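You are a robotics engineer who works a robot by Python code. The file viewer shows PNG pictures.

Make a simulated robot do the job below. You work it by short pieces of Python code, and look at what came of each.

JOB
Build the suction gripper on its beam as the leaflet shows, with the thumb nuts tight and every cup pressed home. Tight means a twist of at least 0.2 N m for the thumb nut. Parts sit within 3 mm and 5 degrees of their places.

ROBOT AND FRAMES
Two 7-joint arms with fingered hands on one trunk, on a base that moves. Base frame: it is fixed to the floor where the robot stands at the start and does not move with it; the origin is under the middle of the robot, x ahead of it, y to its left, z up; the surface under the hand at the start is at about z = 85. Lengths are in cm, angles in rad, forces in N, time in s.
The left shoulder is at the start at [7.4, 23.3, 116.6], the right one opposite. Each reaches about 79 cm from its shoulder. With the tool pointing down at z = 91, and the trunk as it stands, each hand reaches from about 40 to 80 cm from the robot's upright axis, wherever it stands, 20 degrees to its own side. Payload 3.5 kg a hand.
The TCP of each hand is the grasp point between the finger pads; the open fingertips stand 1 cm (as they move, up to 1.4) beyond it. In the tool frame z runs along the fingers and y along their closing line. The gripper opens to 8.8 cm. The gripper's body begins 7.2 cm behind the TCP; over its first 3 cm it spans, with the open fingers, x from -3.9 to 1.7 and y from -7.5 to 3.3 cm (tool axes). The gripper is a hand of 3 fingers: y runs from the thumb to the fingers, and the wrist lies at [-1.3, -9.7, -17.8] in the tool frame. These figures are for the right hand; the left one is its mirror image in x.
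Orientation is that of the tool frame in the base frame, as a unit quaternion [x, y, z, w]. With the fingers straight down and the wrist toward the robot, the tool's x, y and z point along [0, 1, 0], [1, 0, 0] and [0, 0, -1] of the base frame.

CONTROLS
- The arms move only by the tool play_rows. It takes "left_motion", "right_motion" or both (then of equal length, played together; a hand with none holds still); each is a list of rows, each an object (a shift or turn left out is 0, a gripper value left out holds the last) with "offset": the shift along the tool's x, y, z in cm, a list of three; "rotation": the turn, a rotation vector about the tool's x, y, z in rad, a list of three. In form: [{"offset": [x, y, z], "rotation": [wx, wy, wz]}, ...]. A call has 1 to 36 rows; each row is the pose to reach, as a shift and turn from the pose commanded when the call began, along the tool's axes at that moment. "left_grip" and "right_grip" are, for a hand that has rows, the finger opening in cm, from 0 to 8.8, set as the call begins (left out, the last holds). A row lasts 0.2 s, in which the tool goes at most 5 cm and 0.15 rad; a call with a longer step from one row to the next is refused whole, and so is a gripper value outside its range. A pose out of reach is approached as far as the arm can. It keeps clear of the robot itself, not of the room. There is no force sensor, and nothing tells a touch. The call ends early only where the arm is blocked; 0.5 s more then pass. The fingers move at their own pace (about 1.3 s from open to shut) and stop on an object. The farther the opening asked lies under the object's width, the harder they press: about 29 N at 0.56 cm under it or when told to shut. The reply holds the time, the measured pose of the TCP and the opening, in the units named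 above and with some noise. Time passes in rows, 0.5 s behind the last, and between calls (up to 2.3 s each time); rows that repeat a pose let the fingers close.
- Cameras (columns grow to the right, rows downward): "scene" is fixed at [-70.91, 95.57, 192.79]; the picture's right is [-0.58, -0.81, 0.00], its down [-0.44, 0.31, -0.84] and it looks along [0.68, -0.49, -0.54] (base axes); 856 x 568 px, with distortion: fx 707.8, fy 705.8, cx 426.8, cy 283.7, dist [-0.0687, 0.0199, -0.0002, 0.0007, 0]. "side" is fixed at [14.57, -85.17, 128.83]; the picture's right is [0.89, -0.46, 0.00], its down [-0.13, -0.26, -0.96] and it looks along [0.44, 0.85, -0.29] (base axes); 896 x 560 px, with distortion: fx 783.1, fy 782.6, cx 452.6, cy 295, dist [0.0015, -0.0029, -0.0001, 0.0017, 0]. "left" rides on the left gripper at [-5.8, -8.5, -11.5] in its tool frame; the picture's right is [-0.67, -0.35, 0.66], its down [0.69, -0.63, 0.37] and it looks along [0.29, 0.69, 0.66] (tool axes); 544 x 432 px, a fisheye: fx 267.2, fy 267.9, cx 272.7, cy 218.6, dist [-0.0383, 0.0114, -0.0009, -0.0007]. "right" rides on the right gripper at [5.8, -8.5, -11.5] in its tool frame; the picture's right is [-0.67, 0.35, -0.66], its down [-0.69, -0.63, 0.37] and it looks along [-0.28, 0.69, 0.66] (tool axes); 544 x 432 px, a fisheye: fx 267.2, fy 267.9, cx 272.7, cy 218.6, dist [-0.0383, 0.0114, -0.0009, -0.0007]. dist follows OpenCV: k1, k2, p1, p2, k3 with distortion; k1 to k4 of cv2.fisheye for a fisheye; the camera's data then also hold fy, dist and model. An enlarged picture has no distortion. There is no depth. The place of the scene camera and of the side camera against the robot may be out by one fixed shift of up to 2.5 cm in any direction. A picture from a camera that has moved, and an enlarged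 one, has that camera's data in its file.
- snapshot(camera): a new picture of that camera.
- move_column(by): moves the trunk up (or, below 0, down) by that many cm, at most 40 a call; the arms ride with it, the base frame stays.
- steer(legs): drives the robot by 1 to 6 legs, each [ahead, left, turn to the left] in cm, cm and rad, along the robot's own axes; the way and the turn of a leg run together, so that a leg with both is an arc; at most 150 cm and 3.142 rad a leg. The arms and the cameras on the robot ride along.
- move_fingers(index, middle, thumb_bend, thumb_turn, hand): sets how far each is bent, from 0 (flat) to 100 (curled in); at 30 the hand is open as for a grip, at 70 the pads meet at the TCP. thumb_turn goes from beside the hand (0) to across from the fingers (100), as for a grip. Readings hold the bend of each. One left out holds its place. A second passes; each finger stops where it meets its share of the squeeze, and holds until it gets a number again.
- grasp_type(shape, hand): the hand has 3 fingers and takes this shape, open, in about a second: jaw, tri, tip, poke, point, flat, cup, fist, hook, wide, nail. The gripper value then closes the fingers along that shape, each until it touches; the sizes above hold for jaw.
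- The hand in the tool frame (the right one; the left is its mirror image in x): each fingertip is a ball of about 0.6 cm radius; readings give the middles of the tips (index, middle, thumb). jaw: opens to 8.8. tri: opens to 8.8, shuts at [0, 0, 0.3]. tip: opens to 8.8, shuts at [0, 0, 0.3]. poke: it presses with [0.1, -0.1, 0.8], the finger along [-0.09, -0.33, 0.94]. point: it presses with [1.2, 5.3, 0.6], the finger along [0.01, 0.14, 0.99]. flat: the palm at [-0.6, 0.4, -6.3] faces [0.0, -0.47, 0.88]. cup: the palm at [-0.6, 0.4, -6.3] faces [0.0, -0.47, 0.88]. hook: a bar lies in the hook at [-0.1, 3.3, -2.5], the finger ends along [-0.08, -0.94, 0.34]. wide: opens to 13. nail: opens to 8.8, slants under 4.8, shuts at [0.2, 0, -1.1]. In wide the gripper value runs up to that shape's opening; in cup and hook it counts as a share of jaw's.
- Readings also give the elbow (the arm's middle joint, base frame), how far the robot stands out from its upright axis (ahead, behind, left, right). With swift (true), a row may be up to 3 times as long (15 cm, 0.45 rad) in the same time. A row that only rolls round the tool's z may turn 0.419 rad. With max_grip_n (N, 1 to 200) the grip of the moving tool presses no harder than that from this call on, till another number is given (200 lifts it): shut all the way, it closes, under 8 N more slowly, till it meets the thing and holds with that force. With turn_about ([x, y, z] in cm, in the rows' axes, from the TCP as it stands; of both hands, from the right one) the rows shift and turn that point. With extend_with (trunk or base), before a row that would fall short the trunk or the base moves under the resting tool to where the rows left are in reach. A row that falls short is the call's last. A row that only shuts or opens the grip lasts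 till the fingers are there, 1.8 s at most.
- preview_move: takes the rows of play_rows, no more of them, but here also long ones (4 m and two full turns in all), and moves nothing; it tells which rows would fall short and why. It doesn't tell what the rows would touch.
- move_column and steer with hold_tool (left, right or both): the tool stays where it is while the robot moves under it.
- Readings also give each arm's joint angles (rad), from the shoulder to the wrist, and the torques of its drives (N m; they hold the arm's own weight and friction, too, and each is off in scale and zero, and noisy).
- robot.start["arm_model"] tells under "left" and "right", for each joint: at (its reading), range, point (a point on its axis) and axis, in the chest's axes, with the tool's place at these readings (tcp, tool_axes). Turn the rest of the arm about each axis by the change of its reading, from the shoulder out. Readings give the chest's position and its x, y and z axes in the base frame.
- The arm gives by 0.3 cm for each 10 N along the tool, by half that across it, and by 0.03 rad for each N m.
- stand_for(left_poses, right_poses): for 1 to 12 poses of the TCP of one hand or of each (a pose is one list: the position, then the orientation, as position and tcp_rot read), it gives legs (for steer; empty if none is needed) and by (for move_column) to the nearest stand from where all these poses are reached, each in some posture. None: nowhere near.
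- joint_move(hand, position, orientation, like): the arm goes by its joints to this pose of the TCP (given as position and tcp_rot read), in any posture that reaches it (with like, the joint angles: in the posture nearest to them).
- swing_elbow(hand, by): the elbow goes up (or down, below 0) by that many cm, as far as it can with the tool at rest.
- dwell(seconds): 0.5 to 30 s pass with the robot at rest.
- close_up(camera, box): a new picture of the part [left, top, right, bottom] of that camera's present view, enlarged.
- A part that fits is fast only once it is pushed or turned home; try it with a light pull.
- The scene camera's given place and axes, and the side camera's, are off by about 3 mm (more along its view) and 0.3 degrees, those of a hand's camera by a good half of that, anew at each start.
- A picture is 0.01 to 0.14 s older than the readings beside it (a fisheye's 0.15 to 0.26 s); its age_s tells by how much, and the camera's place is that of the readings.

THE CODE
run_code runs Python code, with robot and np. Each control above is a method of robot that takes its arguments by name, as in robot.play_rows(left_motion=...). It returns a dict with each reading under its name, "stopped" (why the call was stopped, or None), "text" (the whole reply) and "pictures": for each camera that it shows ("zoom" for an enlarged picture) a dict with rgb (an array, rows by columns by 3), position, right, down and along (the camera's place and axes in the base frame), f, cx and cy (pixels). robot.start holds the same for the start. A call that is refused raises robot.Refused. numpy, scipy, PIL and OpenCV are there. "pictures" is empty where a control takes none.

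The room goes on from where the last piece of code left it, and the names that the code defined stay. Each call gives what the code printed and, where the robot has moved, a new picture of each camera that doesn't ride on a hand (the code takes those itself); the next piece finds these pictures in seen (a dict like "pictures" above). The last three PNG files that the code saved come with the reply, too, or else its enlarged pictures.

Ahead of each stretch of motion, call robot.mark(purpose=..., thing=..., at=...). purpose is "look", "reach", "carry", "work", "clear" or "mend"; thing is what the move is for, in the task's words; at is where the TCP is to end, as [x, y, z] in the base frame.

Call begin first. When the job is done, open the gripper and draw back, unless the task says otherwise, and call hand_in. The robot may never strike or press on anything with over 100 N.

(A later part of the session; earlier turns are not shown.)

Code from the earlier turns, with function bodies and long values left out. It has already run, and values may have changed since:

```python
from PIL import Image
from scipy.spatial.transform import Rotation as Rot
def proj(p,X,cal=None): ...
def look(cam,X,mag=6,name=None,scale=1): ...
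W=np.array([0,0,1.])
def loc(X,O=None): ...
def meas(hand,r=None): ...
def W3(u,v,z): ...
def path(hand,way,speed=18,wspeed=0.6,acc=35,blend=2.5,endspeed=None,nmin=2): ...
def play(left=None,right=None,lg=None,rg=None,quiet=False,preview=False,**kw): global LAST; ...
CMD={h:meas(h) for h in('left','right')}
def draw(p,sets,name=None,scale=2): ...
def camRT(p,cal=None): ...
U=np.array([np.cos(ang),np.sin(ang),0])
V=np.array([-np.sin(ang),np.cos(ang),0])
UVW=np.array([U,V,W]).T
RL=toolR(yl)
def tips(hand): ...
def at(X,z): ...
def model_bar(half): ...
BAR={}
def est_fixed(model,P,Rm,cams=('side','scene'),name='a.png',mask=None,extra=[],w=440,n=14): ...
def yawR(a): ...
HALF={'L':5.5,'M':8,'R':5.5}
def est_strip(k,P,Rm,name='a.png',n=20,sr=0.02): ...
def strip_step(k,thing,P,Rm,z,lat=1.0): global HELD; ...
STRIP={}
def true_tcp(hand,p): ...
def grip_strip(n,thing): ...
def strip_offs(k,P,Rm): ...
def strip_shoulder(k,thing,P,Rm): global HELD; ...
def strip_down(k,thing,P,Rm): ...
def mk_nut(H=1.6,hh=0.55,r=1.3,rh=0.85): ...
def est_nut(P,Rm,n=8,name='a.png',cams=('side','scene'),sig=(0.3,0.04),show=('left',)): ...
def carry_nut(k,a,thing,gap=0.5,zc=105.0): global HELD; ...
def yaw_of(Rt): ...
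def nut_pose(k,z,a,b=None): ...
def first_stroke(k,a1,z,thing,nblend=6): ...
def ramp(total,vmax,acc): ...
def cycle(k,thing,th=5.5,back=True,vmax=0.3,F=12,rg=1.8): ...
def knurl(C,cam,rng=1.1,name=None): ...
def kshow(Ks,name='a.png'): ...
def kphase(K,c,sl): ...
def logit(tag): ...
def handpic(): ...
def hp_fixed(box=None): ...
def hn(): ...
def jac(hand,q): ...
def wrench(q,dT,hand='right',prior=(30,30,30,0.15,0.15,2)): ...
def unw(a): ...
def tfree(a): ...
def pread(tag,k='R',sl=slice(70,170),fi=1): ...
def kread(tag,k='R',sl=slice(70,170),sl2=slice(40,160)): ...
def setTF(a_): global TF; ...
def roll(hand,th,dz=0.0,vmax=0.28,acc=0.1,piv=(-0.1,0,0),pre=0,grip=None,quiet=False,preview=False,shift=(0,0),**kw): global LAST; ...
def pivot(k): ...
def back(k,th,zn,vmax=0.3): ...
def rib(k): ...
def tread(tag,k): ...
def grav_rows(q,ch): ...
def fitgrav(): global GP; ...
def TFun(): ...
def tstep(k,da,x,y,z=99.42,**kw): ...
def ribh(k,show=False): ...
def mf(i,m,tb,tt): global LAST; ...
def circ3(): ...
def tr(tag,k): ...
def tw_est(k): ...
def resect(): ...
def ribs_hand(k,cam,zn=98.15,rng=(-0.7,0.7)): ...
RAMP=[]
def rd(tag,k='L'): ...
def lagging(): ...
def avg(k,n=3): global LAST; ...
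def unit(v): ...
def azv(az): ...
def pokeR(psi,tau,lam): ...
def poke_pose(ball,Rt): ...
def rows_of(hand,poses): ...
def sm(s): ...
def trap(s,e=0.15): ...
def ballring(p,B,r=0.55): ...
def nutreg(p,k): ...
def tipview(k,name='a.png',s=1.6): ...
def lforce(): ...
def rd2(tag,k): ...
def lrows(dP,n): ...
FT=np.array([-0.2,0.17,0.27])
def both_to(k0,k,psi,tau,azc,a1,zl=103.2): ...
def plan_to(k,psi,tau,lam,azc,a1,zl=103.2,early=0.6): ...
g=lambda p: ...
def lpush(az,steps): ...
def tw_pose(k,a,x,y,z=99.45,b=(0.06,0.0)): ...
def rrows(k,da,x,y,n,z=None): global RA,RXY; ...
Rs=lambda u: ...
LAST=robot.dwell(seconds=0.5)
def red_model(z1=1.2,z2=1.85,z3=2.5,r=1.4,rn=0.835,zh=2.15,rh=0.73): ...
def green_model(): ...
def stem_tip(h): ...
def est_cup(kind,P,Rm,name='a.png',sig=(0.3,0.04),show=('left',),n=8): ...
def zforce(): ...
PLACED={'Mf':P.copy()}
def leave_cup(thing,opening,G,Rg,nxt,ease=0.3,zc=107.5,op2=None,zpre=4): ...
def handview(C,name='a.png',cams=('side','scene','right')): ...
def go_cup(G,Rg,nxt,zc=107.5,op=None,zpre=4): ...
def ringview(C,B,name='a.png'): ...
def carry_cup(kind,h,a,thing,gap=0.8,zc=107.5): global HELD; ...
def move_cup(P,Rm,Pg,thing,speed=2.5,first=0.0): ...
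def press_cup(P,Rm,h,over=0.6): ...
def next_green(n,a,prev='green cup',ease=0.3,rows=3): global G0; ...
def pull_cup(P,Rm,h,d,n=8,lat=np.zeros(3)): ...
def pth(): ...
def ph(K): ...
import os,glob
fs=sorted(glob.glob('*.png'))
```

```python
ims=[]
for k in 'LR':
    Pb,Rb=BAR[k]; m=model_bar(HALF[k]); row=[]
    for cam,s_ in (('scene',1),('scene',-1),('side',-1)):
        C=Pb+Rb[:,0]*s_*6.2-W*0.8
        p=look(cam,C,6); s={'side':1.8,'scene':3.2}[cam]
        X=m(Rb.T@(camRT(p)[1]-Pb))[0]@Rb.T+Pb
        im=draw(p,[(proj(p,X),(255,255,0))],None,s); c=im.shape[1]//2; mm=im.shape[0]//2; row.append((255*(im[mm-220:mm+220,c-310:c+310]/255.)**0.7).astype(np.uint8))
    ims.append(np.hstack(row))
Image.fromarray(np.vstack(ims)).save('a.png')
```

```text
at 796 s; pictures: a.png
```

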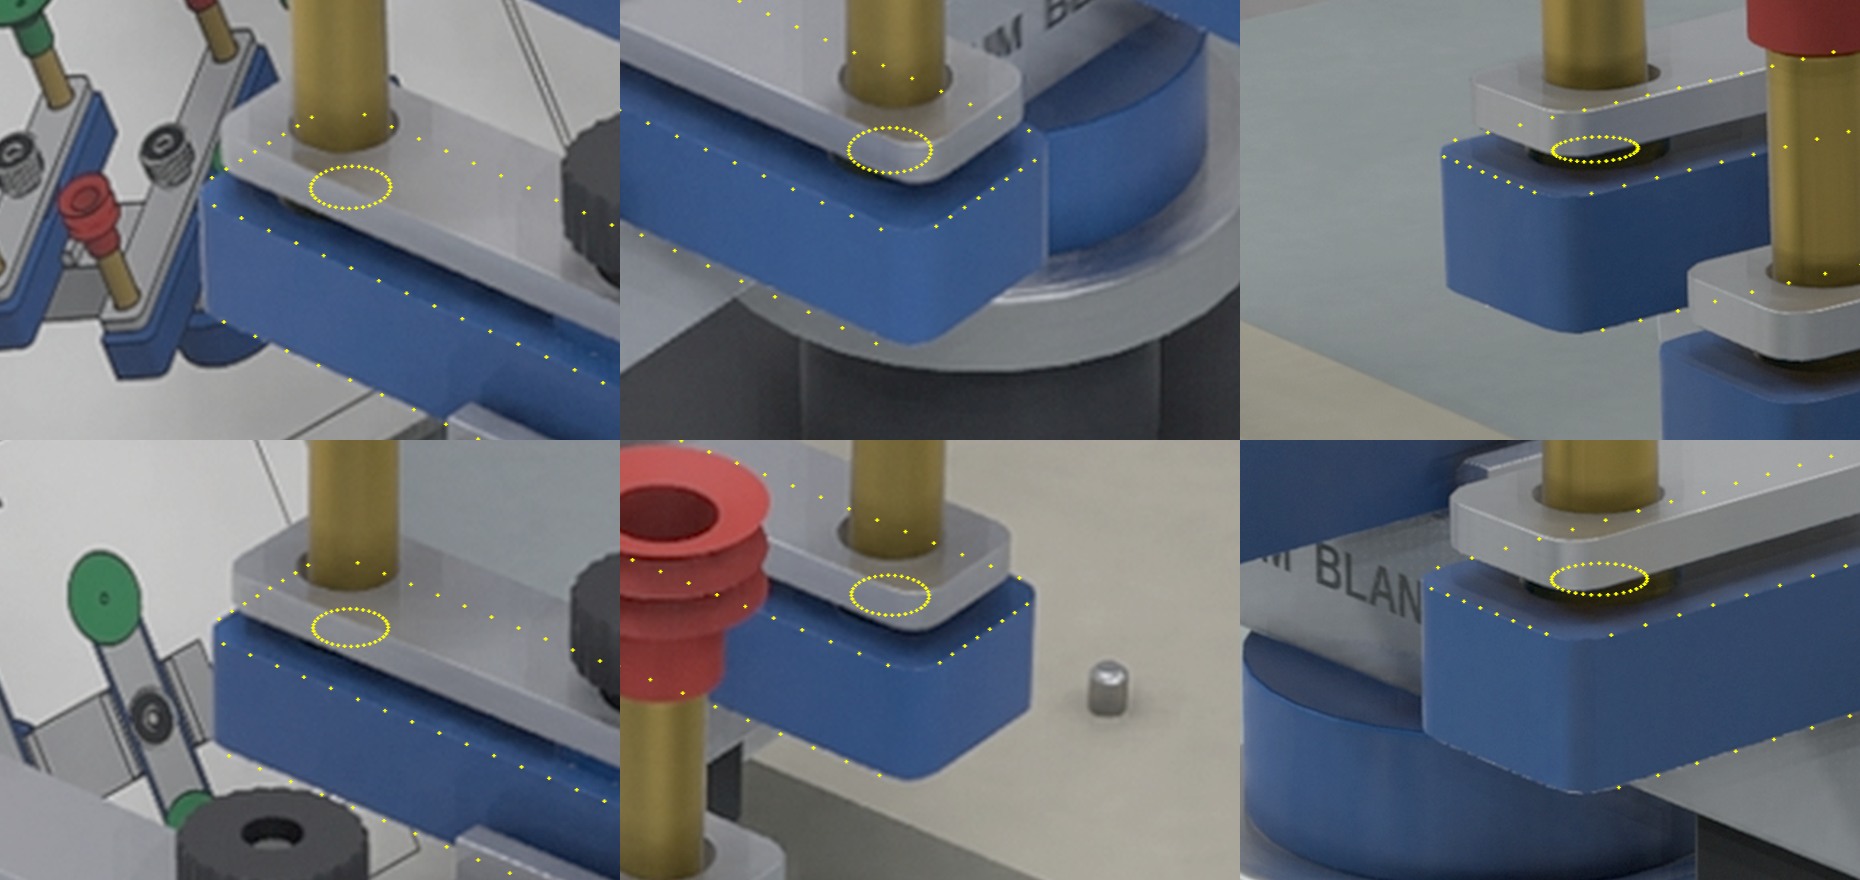

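```python
Rt=Rot.from_rotvec(0.5*U).as_matrix()@yawR(-0.1)
print('tool z',Rt[:,2]@UVW,'tool x',Rt[:,0]@UVW)
TIPI=np.array([0.5,0.6,0.35])
Bc=W3(6.1,-8.46-1.49-0.6,96.4)
Pt=Bc-0.3*V-Rt@TIPI
for nm,x in dict(cam=[5.8,-8.5,-11.5],body1=[1.7,3.3,-7.2],body2=[1.7,-7.5,-7.2],body3=[-3.9,-7.5,-7.2],thumb=[0.1,-0.7,0.3],thk=[0.8,-2,-3],idx=[1.3,2.5,-3],wrist=[-1.3,-9.7,-17.8]).items(): print(nm,loc(Pt+Rt@np.array(x)).round(1))
pp=path('right',[(Pt-5*V+4*W,Rt,4),(Pt,Rt)],speed=14,acc=20,endspeed=8)
r=play(right=pp,preview=True)
```

```text
tool z [-0.     0.479 -0.878] tool x [0.1   0.873 0.477]
cam [ -2.4 -11.1 109.8]
body1 [  8.9 -13.7 103.5]
body2 [ -1.8 -12.7 104. ]
body3 [ -2.4 -17.6 101.3]
thumb [  4.8 -11.1  96.3]
thk [  3.5 -12.   99.6]
idx [  8.1 -11.9  99.6]
wrist [ -4.3 -20.2 112. ]
15 rows: every row is in reach
right fingertips at the last pose, as now bent (base frame): [[69.0, -2.8, 96.0], [69.2, -4.0, 95.5], [60.0, -4.9, 96.4]]
at 796 s; pictures: scene, side
```

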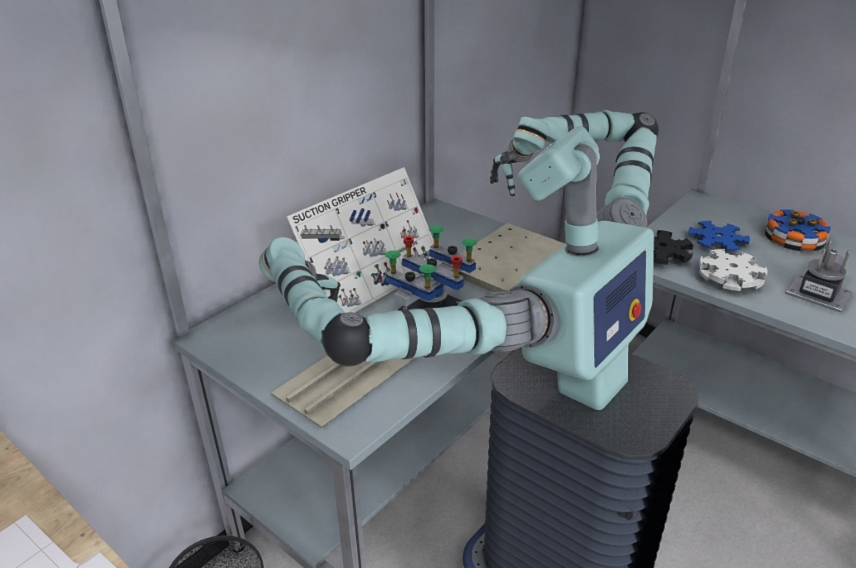

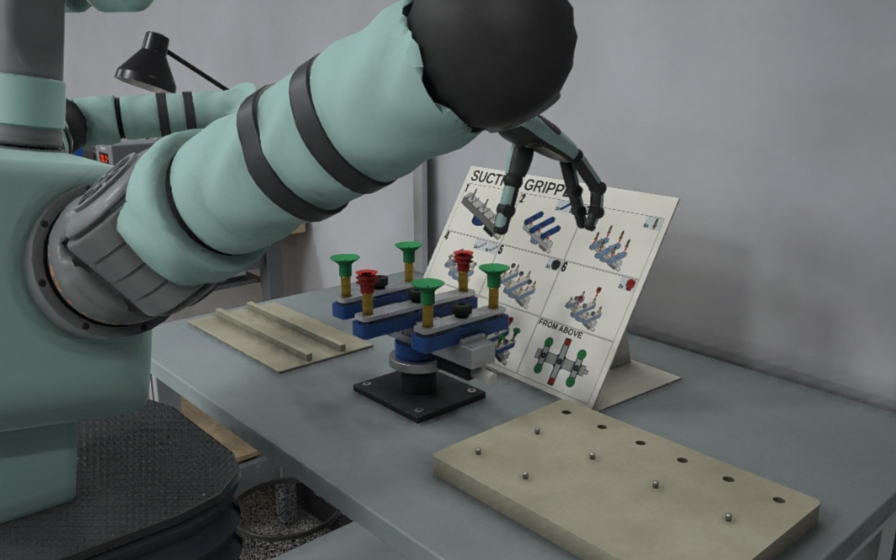

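```python
robot.mark(purpose='reach',thing='cross arm under its thumb nut',at=Pt.tolist())
play(right=pp,rg=0,max_grip_n=10)
ZF0=zforce(); print(ZF0,[loc(t) for t in tips('right')])
def cups(hs):
    for h in hs:
        print(h,end=''); est_cup('R' if h[0]=='M' else 'G',PLACED[h],UVW,show=(),name=None,n=3)
cups(['Rf','Rn'])
ringview(Bc,tips('right'))
```

```text
right loc [  5.377 -11.259  96.42 ] meas-cmd [-0.076  0.143 -0.077] rot [ 0.     0.002 -0.   ] open 2.42 tips [[0.56, 4.69, 0.36], [-0.96, 0.3, 0.3], [-0.04, -1.14, 0.29]] q [1.773, 1.316, -1.747, 2.033, -2.264, 0.696, -1.609]
[ 0.5 -0.1 -1.2] [array([ 10.099, -11.009,  96.135]), array([  5.578, -11.98 ,  95.684]), array([  4.238, -11.055,  96.204])]
Rf  fit inliers [('side', 41, 104), ('scene', 98, 103)] sd [0.014 0.015 0.012 0.007 0.007 0.04 ]
 cup [  5.525  -8.493 100.934] tilt [ 0.003 -0.004]
Rn  fit inliers [('side', 95, 105), ('scene', 100, 103)] sd [0.01  0.014 0.007 0.004 0.005 0.04 ]
 cup [ -5.464  -8.471 100.94 ] tilt [ 0.003 -0.002]
at 801 s; pictures: scene, side, a.png
```

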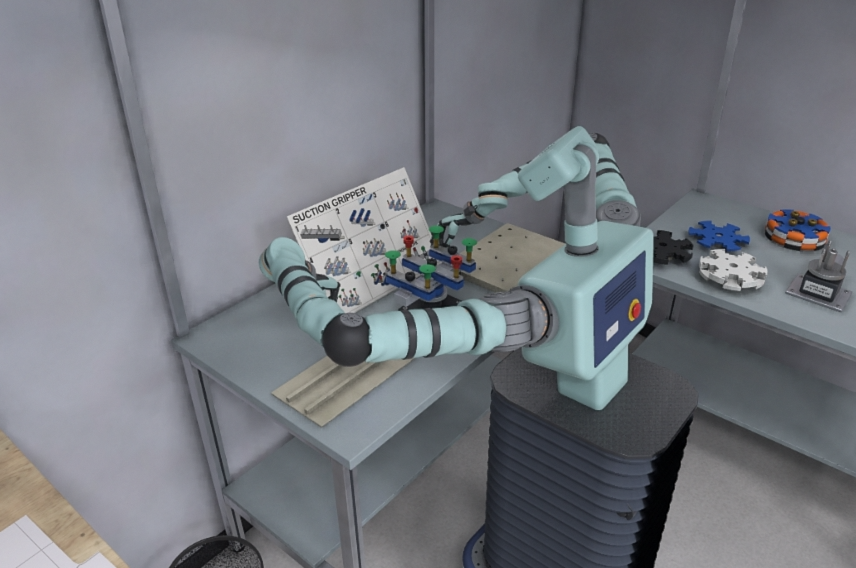

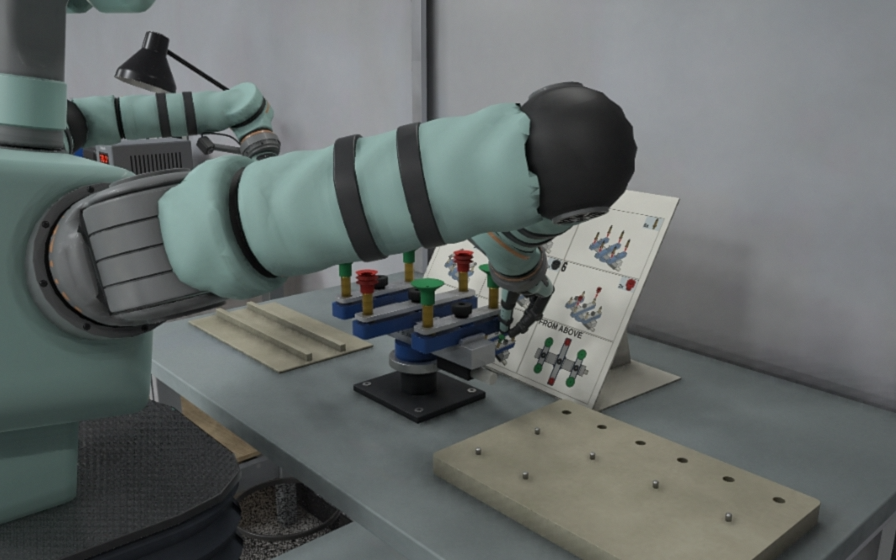

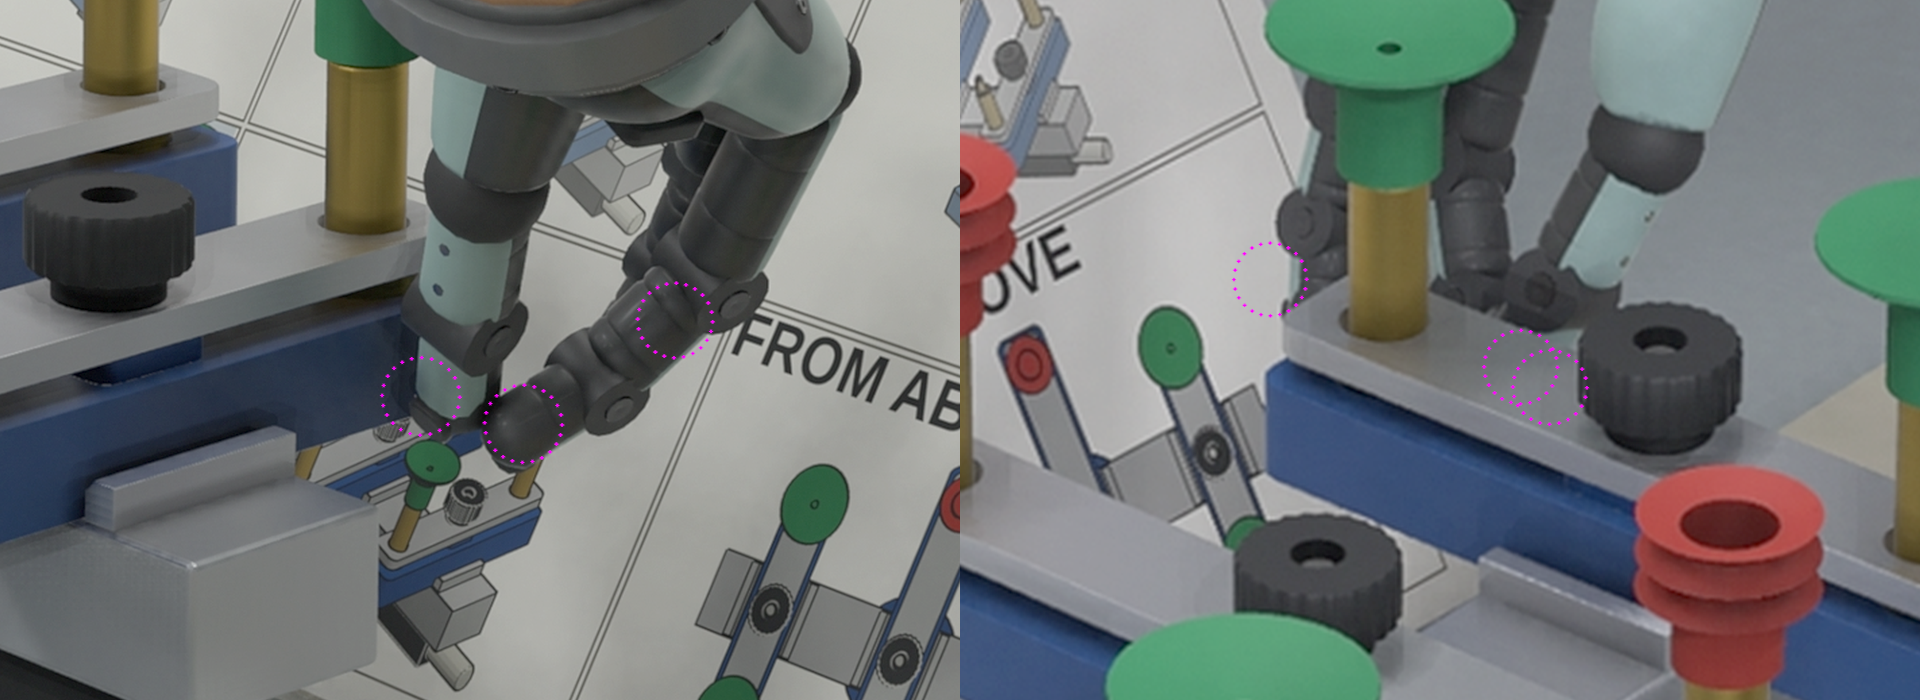

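```python
ringview(Bc,tips('right')); look('right',Bc,2.5,'b.png',1.6)
```

```text
at 802 s; pictures: a.png, b.png
```

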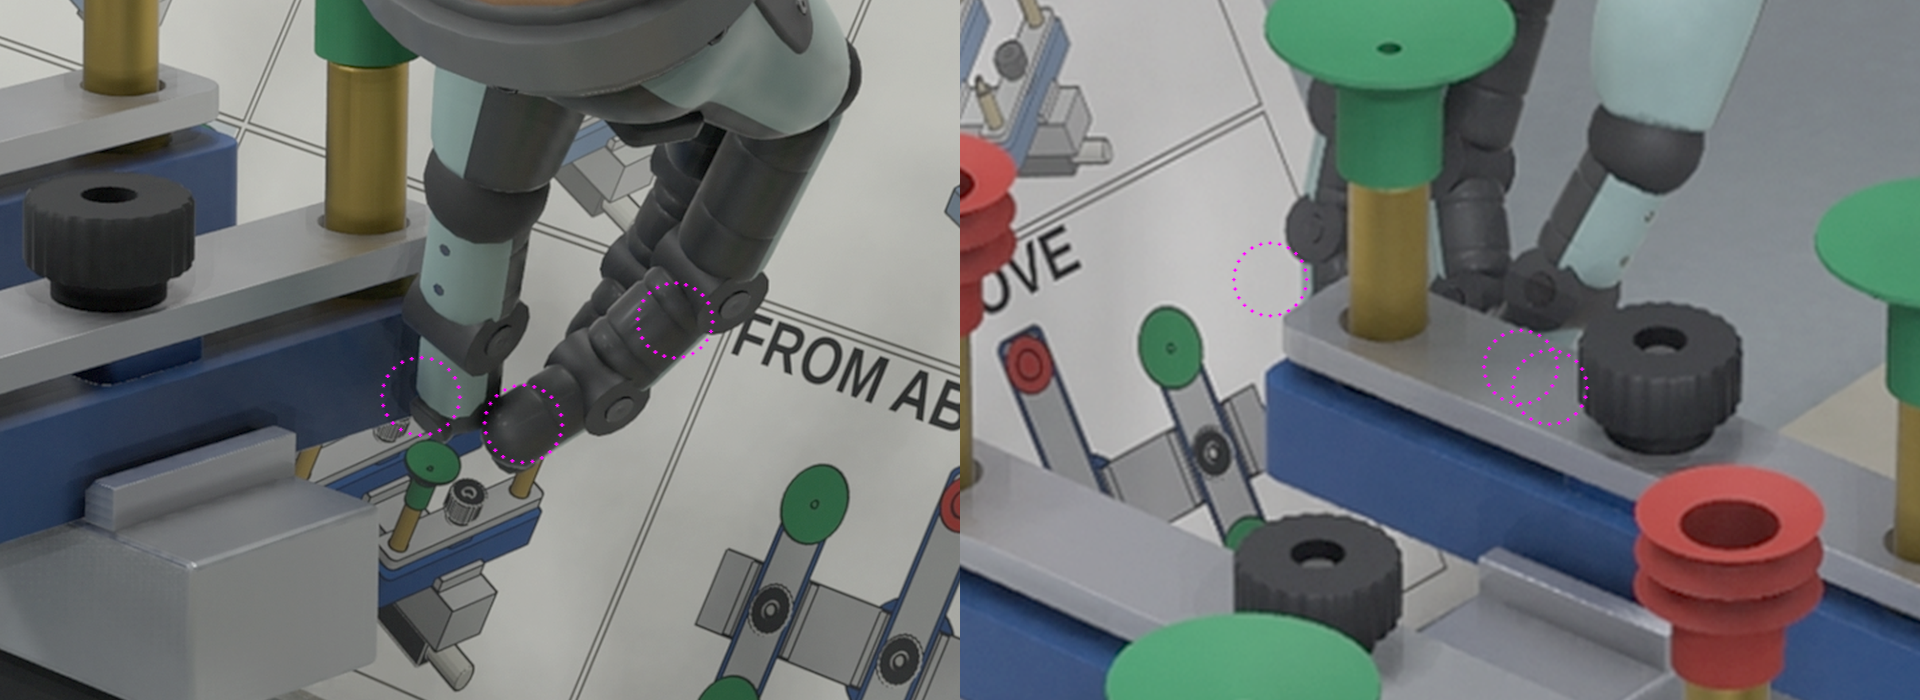

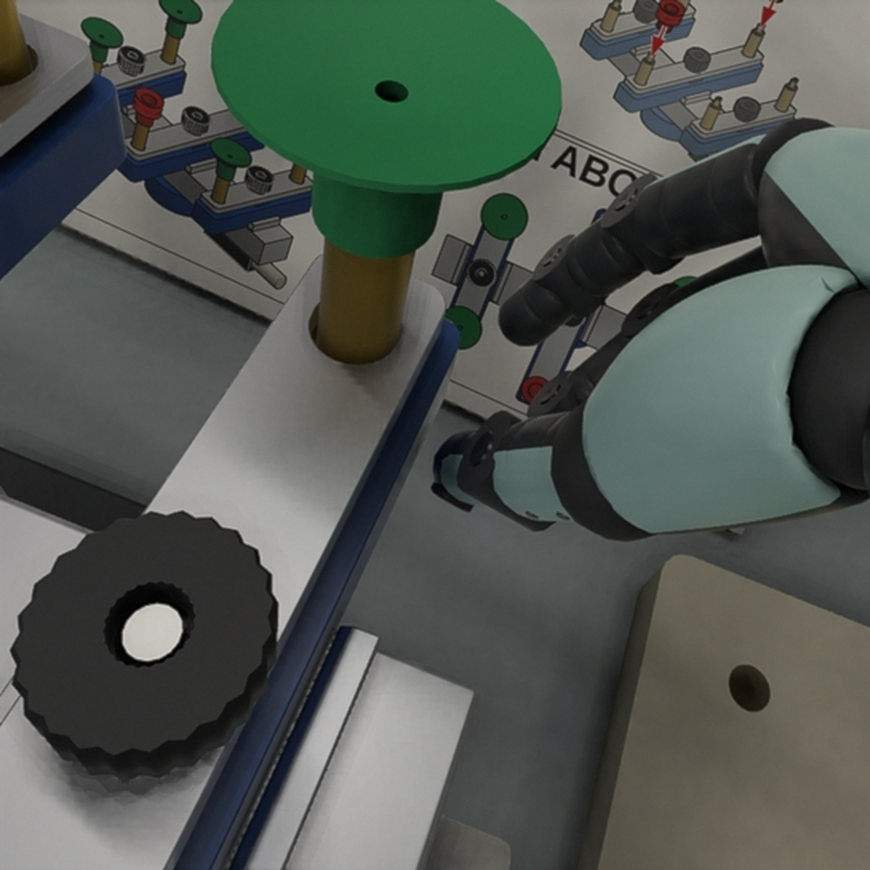

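```python
c,Rc=CMD['right']
robot.mark(purpose='work',thing='cross arm under its thumb nut',at=(c+0.6*V).tolist())
play(right=[(c+V*s,Rc) for s in (0,0,0,0,0,0.02,0.05,0.08,0.12,0.15)],rg=0,max_grip_n=14)
print(zforce(),[loc(t) for t in tips('right')]); cups(['Rf','Rn'])
look('right',Bc,2.5,'b.png',1.6)
```

```text
right loc [  5.399 -11.213  96.38 ] meas-cmd [-0.054  0.039 -0.117] rot [ 0.     0.002 -0.   ] open 0.0 tips [[0.34, 0.69, 0.44], [-0.85, -0.01, 0.24], [0.06, 0.14, 0.05]] q [1.77, 1.312, -1.745, 2.035, -2.269, 0.698, -1.602]
[ 0.9 -0.1 -1.5] [array([  6.119, -10.766,  96.121]), array([  5.303, -11.839,  95.765]), array([  5.544, -11.149,  96.358])]
Rf  fit inliers [('side', 39, 104), ('scene', 100, 105)] sd [0.013 0.015 0.012 0.008 0.007 0.04 ]
 cup [  5.522  -8.491 100.927] tilt [ 0.006 -0.006]
Rn  fit inliers [('side', 95, 105), ('scene', 100, 103)] sd [0.01  0.014 0.007 0.004 0.005 0.04 ]
 cup [ -5.461  -8.479 100.94 ] tilt [ 0.002 -0.002]
at 805 s; pictures: scene, side, b.png
```

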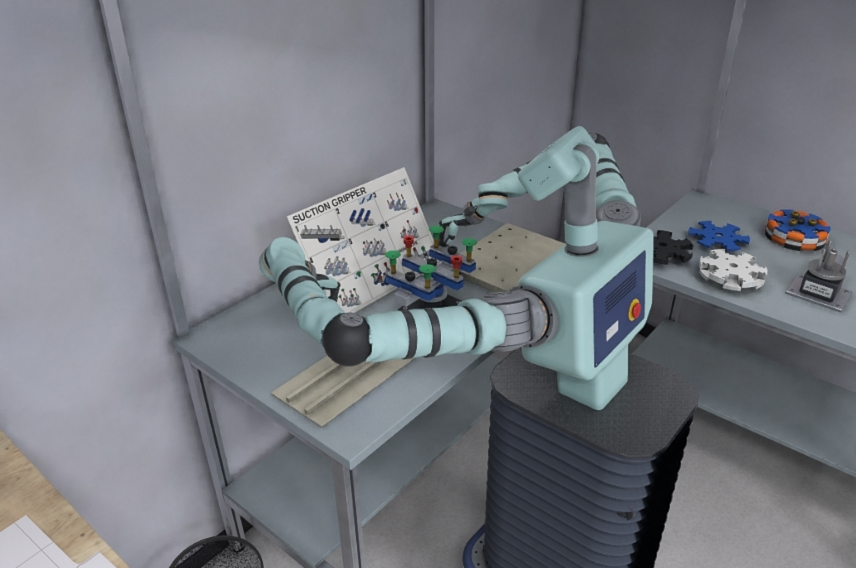

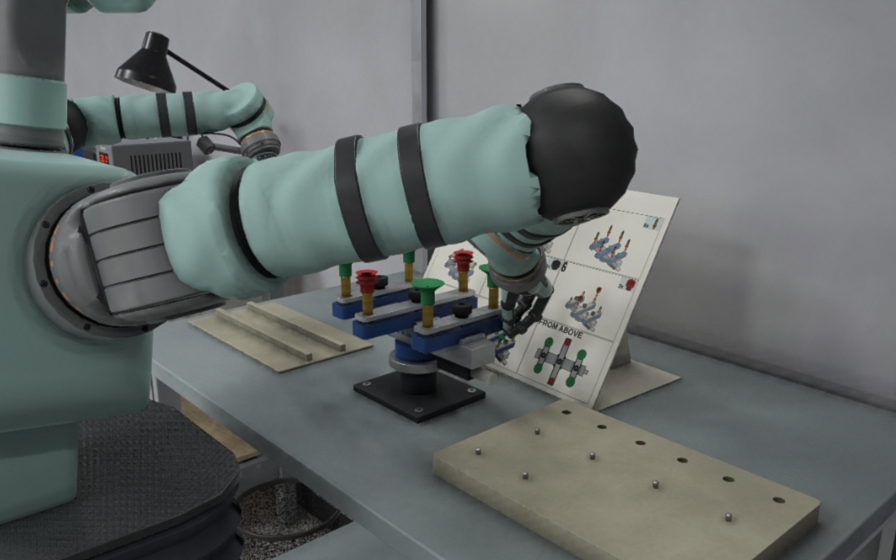

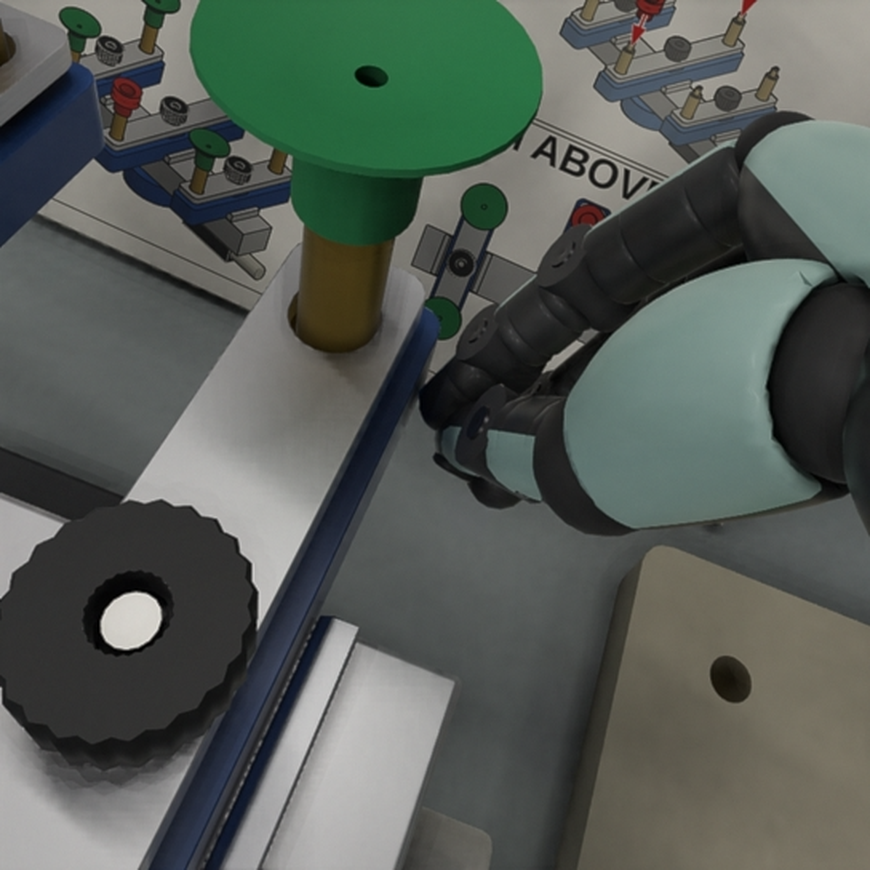

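```python
import io,contextlib
def cupv(h):
    with contextlib.redirect_stdout(io.StringIO()):
        p_,r_=est_cup('R' if h[0]=='M' else 'G',PLACED[h],UVW,show=(),name=None,n=3)
    return loc(p_)
for i,s in enumerate((0.25,0.12,0.12,0.1,0.1,0.1)):
    c,Rc=CMD['right']; play(right=[(c+V*s,Rc)],quiet=True)
    f_=zforce(); vn=cupv('Rn'); vf=cupv('Rf'); print(i,f_,loc(tips('right')[0]),vn,vf)
    if f_[1]>4 or vn[1]<-8.53: break
look('right',Bc,2.5,'b.png',1.6)
```

```text
0 [-1.3  2.6 -0.4] [  6.052 -10.721  96.317] [ -5.461  -8.489 100.931] [  5.525  -8.486 100.926]
1 [-0.4  3.4 -0.2] [  6.062 -10.562  96.26 ] [ -5.461  -8.488 100.932] [  5.526  -8.487 100.925]
2 [ 0.8  7.5 -2.1] [  6.035 -10.565  96.292] [ -5.461  -8.494 100.931] [  5.519  -8.485 100.929]
at 807 s; pictures: scene, side, b.png
```

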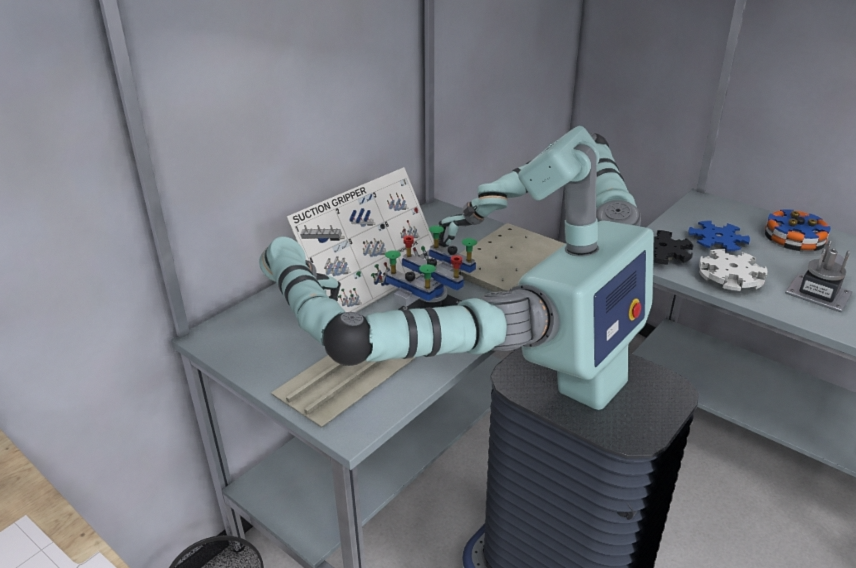

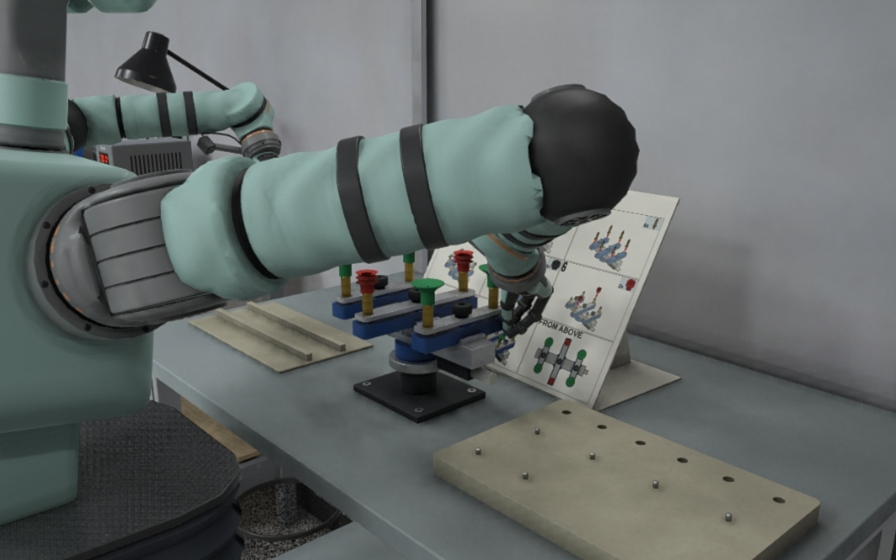

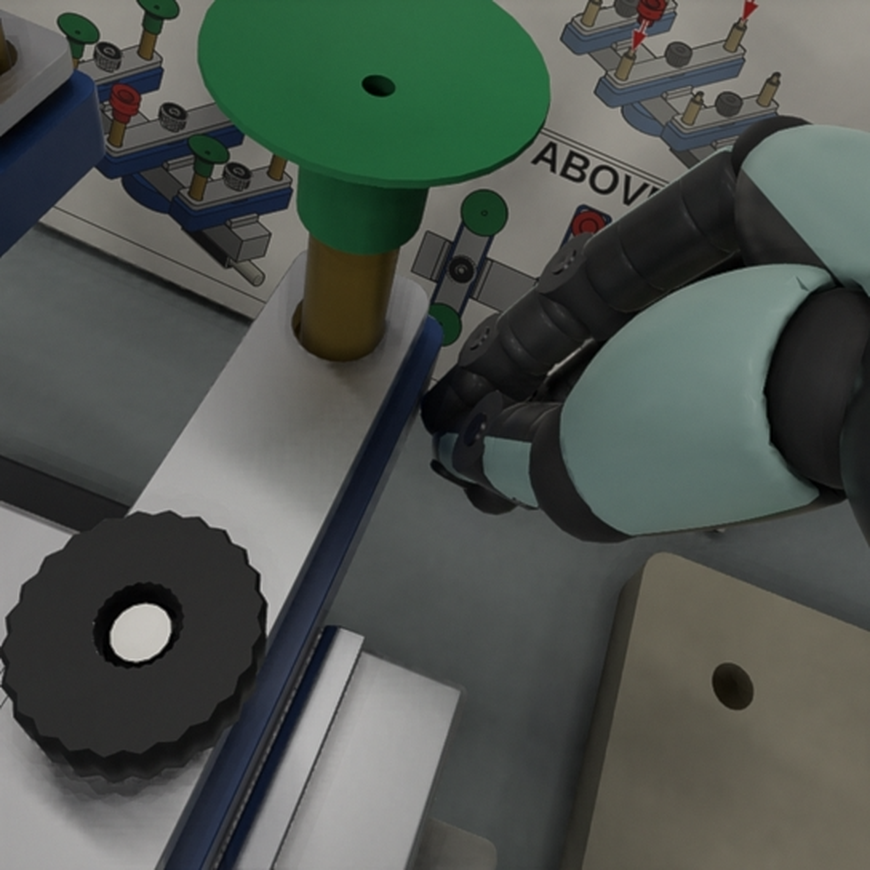

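```python
RLt=Rot.from_rotvec(-np.radians(55)*U).as_matrix()@RL
print('z',RLt[:,2]@UVW,'y',RLt[:,1]@UVW,'x',RLt[:,0]@UVW)
BL=W3(6.1,8.525+0.11+1.49+0.7,96.35)
PtL=BL+0.45*V-RLt@FT
for nm,x in dict(cam=[-5.8,-8.5,-11.5],k1=[0,2.1,-1],k2=[0,3.5,-4],k3=[0,3.5,-7],th=[0,-4.6,-4],wrist=[1.3,-9.7,-17.8]).items(): print(nm,loc(PtL+RLt@np.array(x)).round(1))
print(loc(CMD['left'][0]),loc(meas('left')[0]))
pl=path('left',[(PtL+6*V+1*W,RLt,4),(PtL,RLt)],speed=14,acc=20,endspeed=8)
c,Rc=CMD['right']; pr=path('right',[(c-3*V+1*W,Rc)],speed=6,acc=12)
r=play(left=pl,right=pr,preview=True)
```

```text
z [ 0.    -0.819 -0.574] y [-0.    -0.574  0.819] x [1. 0. 0.]
cam [ 0.5 25.9 96. ]
k1 [ 6.3 11.2 98.7]
k2 [  6.3  12.9 101.5]
k3 [  6.3  15.3 103.2]
th [ 6.3 17.5 94.9]
wrist [ 7.6 31.7 98.6]
[  0.  36. 103.] [ -0.212  35.793 103.1  ]
16 rows: every row is in reach
left fingertips at the last pose, as now bent (base frame): [[59.4, 17.8, 96.3], [59.4, 21.6, 98.4], [58.2, 20.8, 98.1]]
right fingertips at the last pose, as now bent (base frame): [[65.6, -5.8, 97.3], [65.3, -7.1, 96.7], [65.4, -6.5, 97.2]]
at 807 s; pictures: scene, side
```

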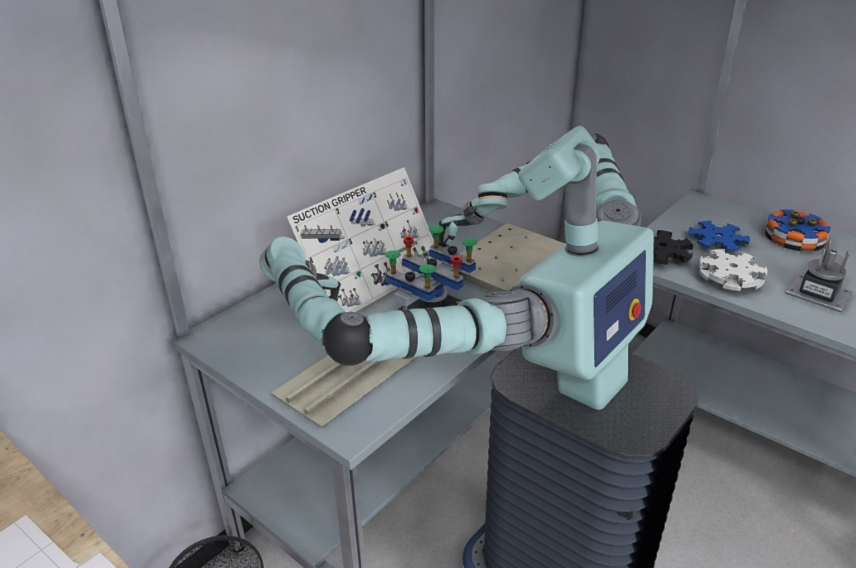

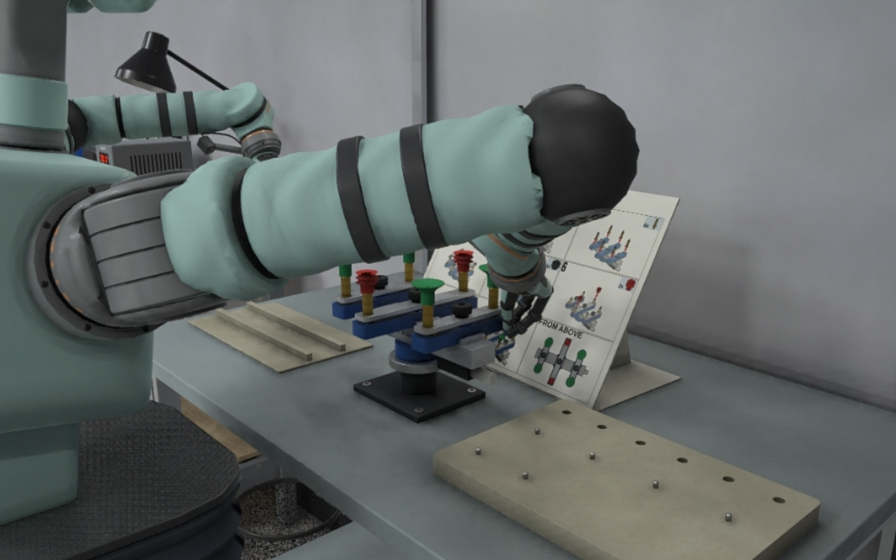

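```python
robot.mark(purpose='reach',thing='cross arm under the left thumb nut',at=PtL.tolist())
play(left=pl,right=pr)
LB=[np.array(LAST['left_joint torques'])]
print([loc(t) for t in tips('left')], cupv('Lf'),cupv('Ln'))
ringview(BL,tips('left')[:1]); look('left',BL,2.5,'b.png',1.6)
```

```text
left loc [ 6.053 11.525 96.44 ] meas-cmd [-0.247 -0.069  0.074] rot [ 0.001  0.003 -0.005] open 0.01 tips [[-0.18, 0.05, 0.24], [0.8, -0.33, -3.83], [-0.51, -0.37, -3.38]] q [0.801, 0.497, -0.23, 1.29, 2.581, -1.511, -0.88]
right loc [  5.436 -13.85   97.34 ] meas-cmd [-0.017 -0.089 -0.157] rot [-0.001  0.003  0.003] open 0.0 tips [[0.54, 0.58, 0.3], [-0.92, 0.02, 0.32], [0.05, 0.19, 0.1]] q [1.792, 1.388, -1.766, 2.03, -2.155, 0.656, -1.719]
[array([ 5.872, 11.301, 96.344]), array([ 6.875, 14.847, 98.366]), array([ 5.562, 14.507, 98.079])] [  5.504   8.608 100.936] [ -5.546   8.402 100.956]
at 813 s; pictures: scene, side, a.png, b.png
```

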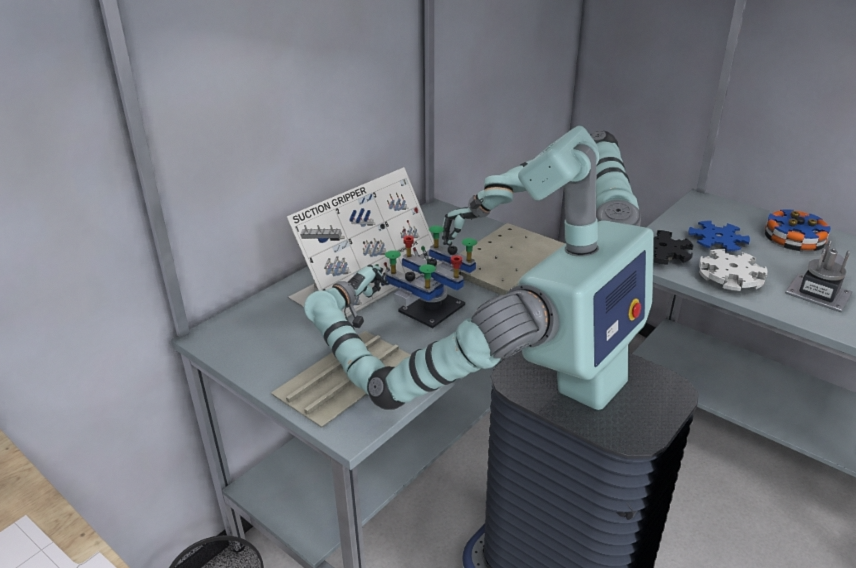

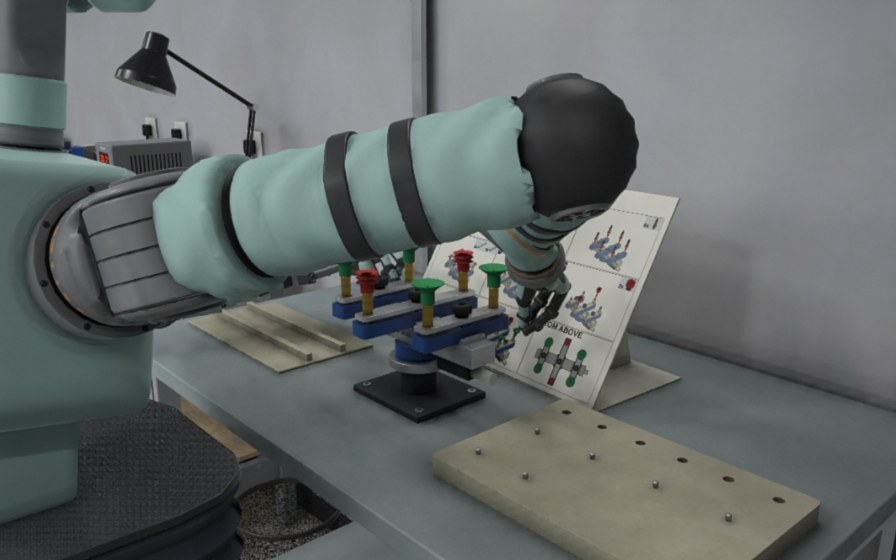

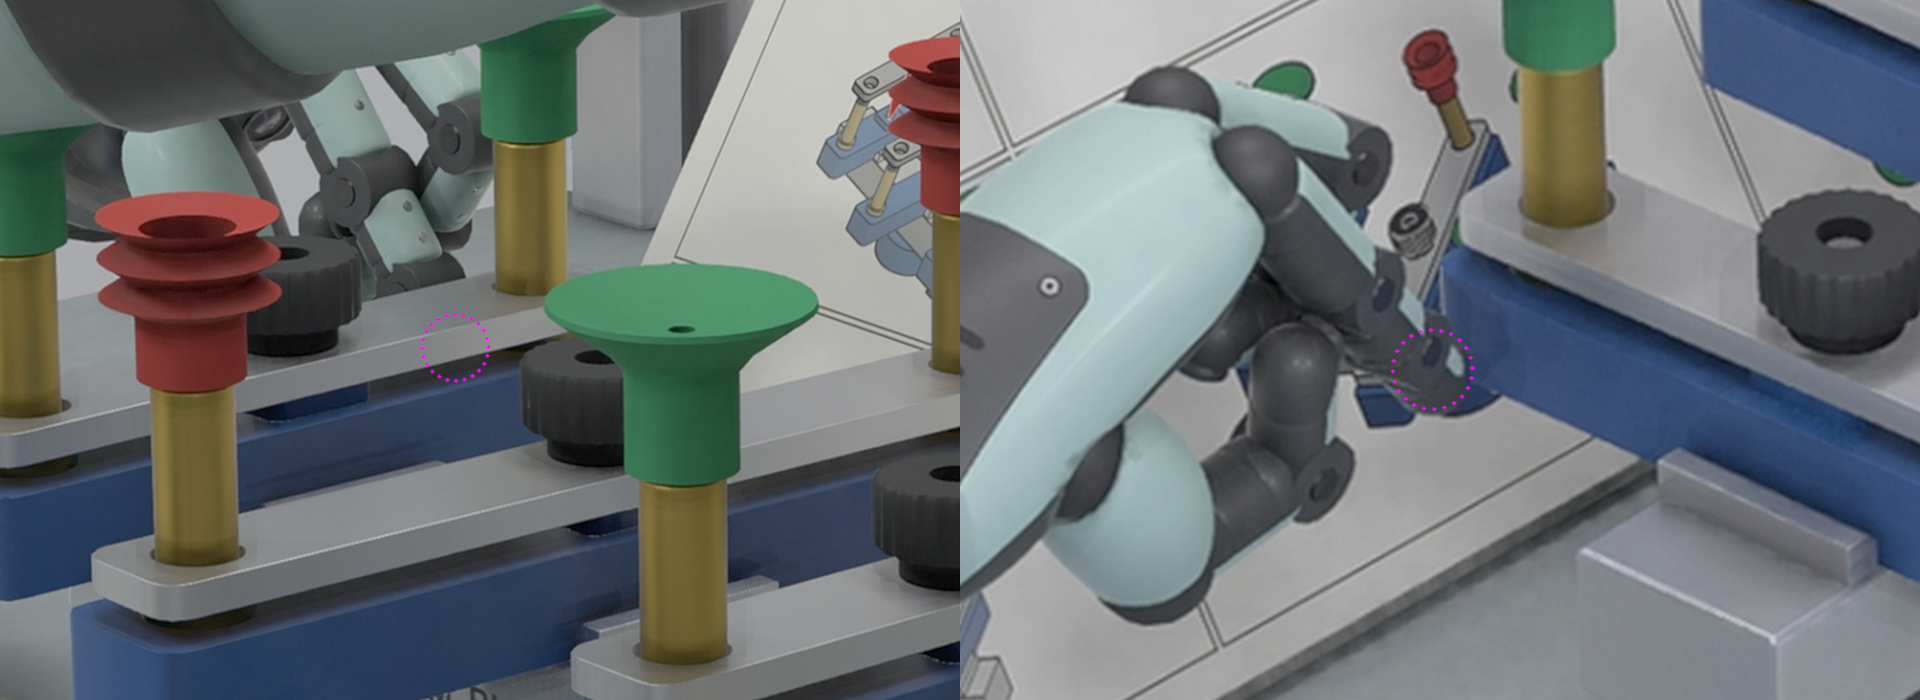

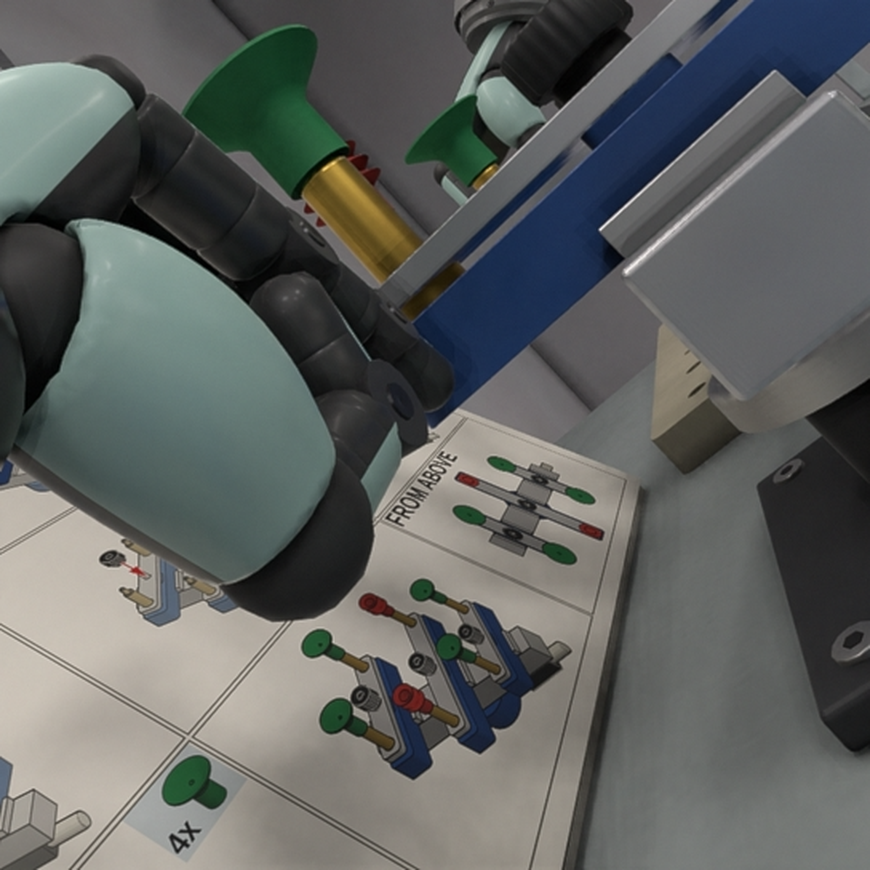

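```python
look('left',PLACED['Lf'],6,'c.png',1.6)
robot.mark(purpose='work',thing='cross arm under the left thumb nut',at=(CMD['left'][0]-0.8*V).tolist())
for i,s in enumerate((0.35,0.12,0.1,0.1,0.1,0.1,0.1)):
    c,Rc=CMD['left']; play(left=[(c-V*s,Rc)],quiet=True)
    f_=(lforce()@UVW).round(1); vn=cupv('Ln'); vf=cupv('Lf'); print(i,f_,loc(tips('left')[0]),LAST['left_fingertips'][0],vn,vf)
    if f_[1]<-5 or vn[1]>8.48: break
look('left',BL,2.5,'b.png',1.6)
```

```text
0 [-0.1 -0.8 -0.3] [ 5.902 10.982 96.324] [-0.18, 0.05, 0.24] [ -5.544   8.401 100.962] [  5.508   8.605 100.943]
1 [-0.2 -0.7 -0. ] [ 5.948 10.721 96.294] [-0.18, 0.05, 0.24] [ -5.545   8.401 100.955] [  5.508   8.604 100.939]
2 [ 0.5 -1.5 -0.3] [ 5.983 10.749 96.347] [-0.18, 0.01, 0.16] [ -5.541   8.406 100.959] [  5.508   8.603 100.936]
3 [ 0.3 -1.5 -0.3] [ 5.881 10.777 96.278] [-0.26, -0.09, 0.19] [ -5.533   8.414 100.961] [  5.51    8.6   100.931]
4 [-0.9 -4.  -1.1] [ 5.877 10.799 96.268] [-0.26, -0.09, 0.19] [ -5.538   8.42  100.949] [  5.512   8.595 100.929]
5 [ 0.5 -3.9 -0.6] [ 5.891 10.776 96.288] [-0.26, -0.09, 0.19] [ -5.538   8.423 100.954] [  5.509   8.587 100.93 ]
6 [ 1.5 -7.3 -0.5] [ 5.934 10.732 96.387] [-0.2, 0.04, 0.22] [ -5.535   8.436 100.951] [  5.51    8.587 100.934]
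at 831 s; pictures: scene, side, c.png, b.png
```

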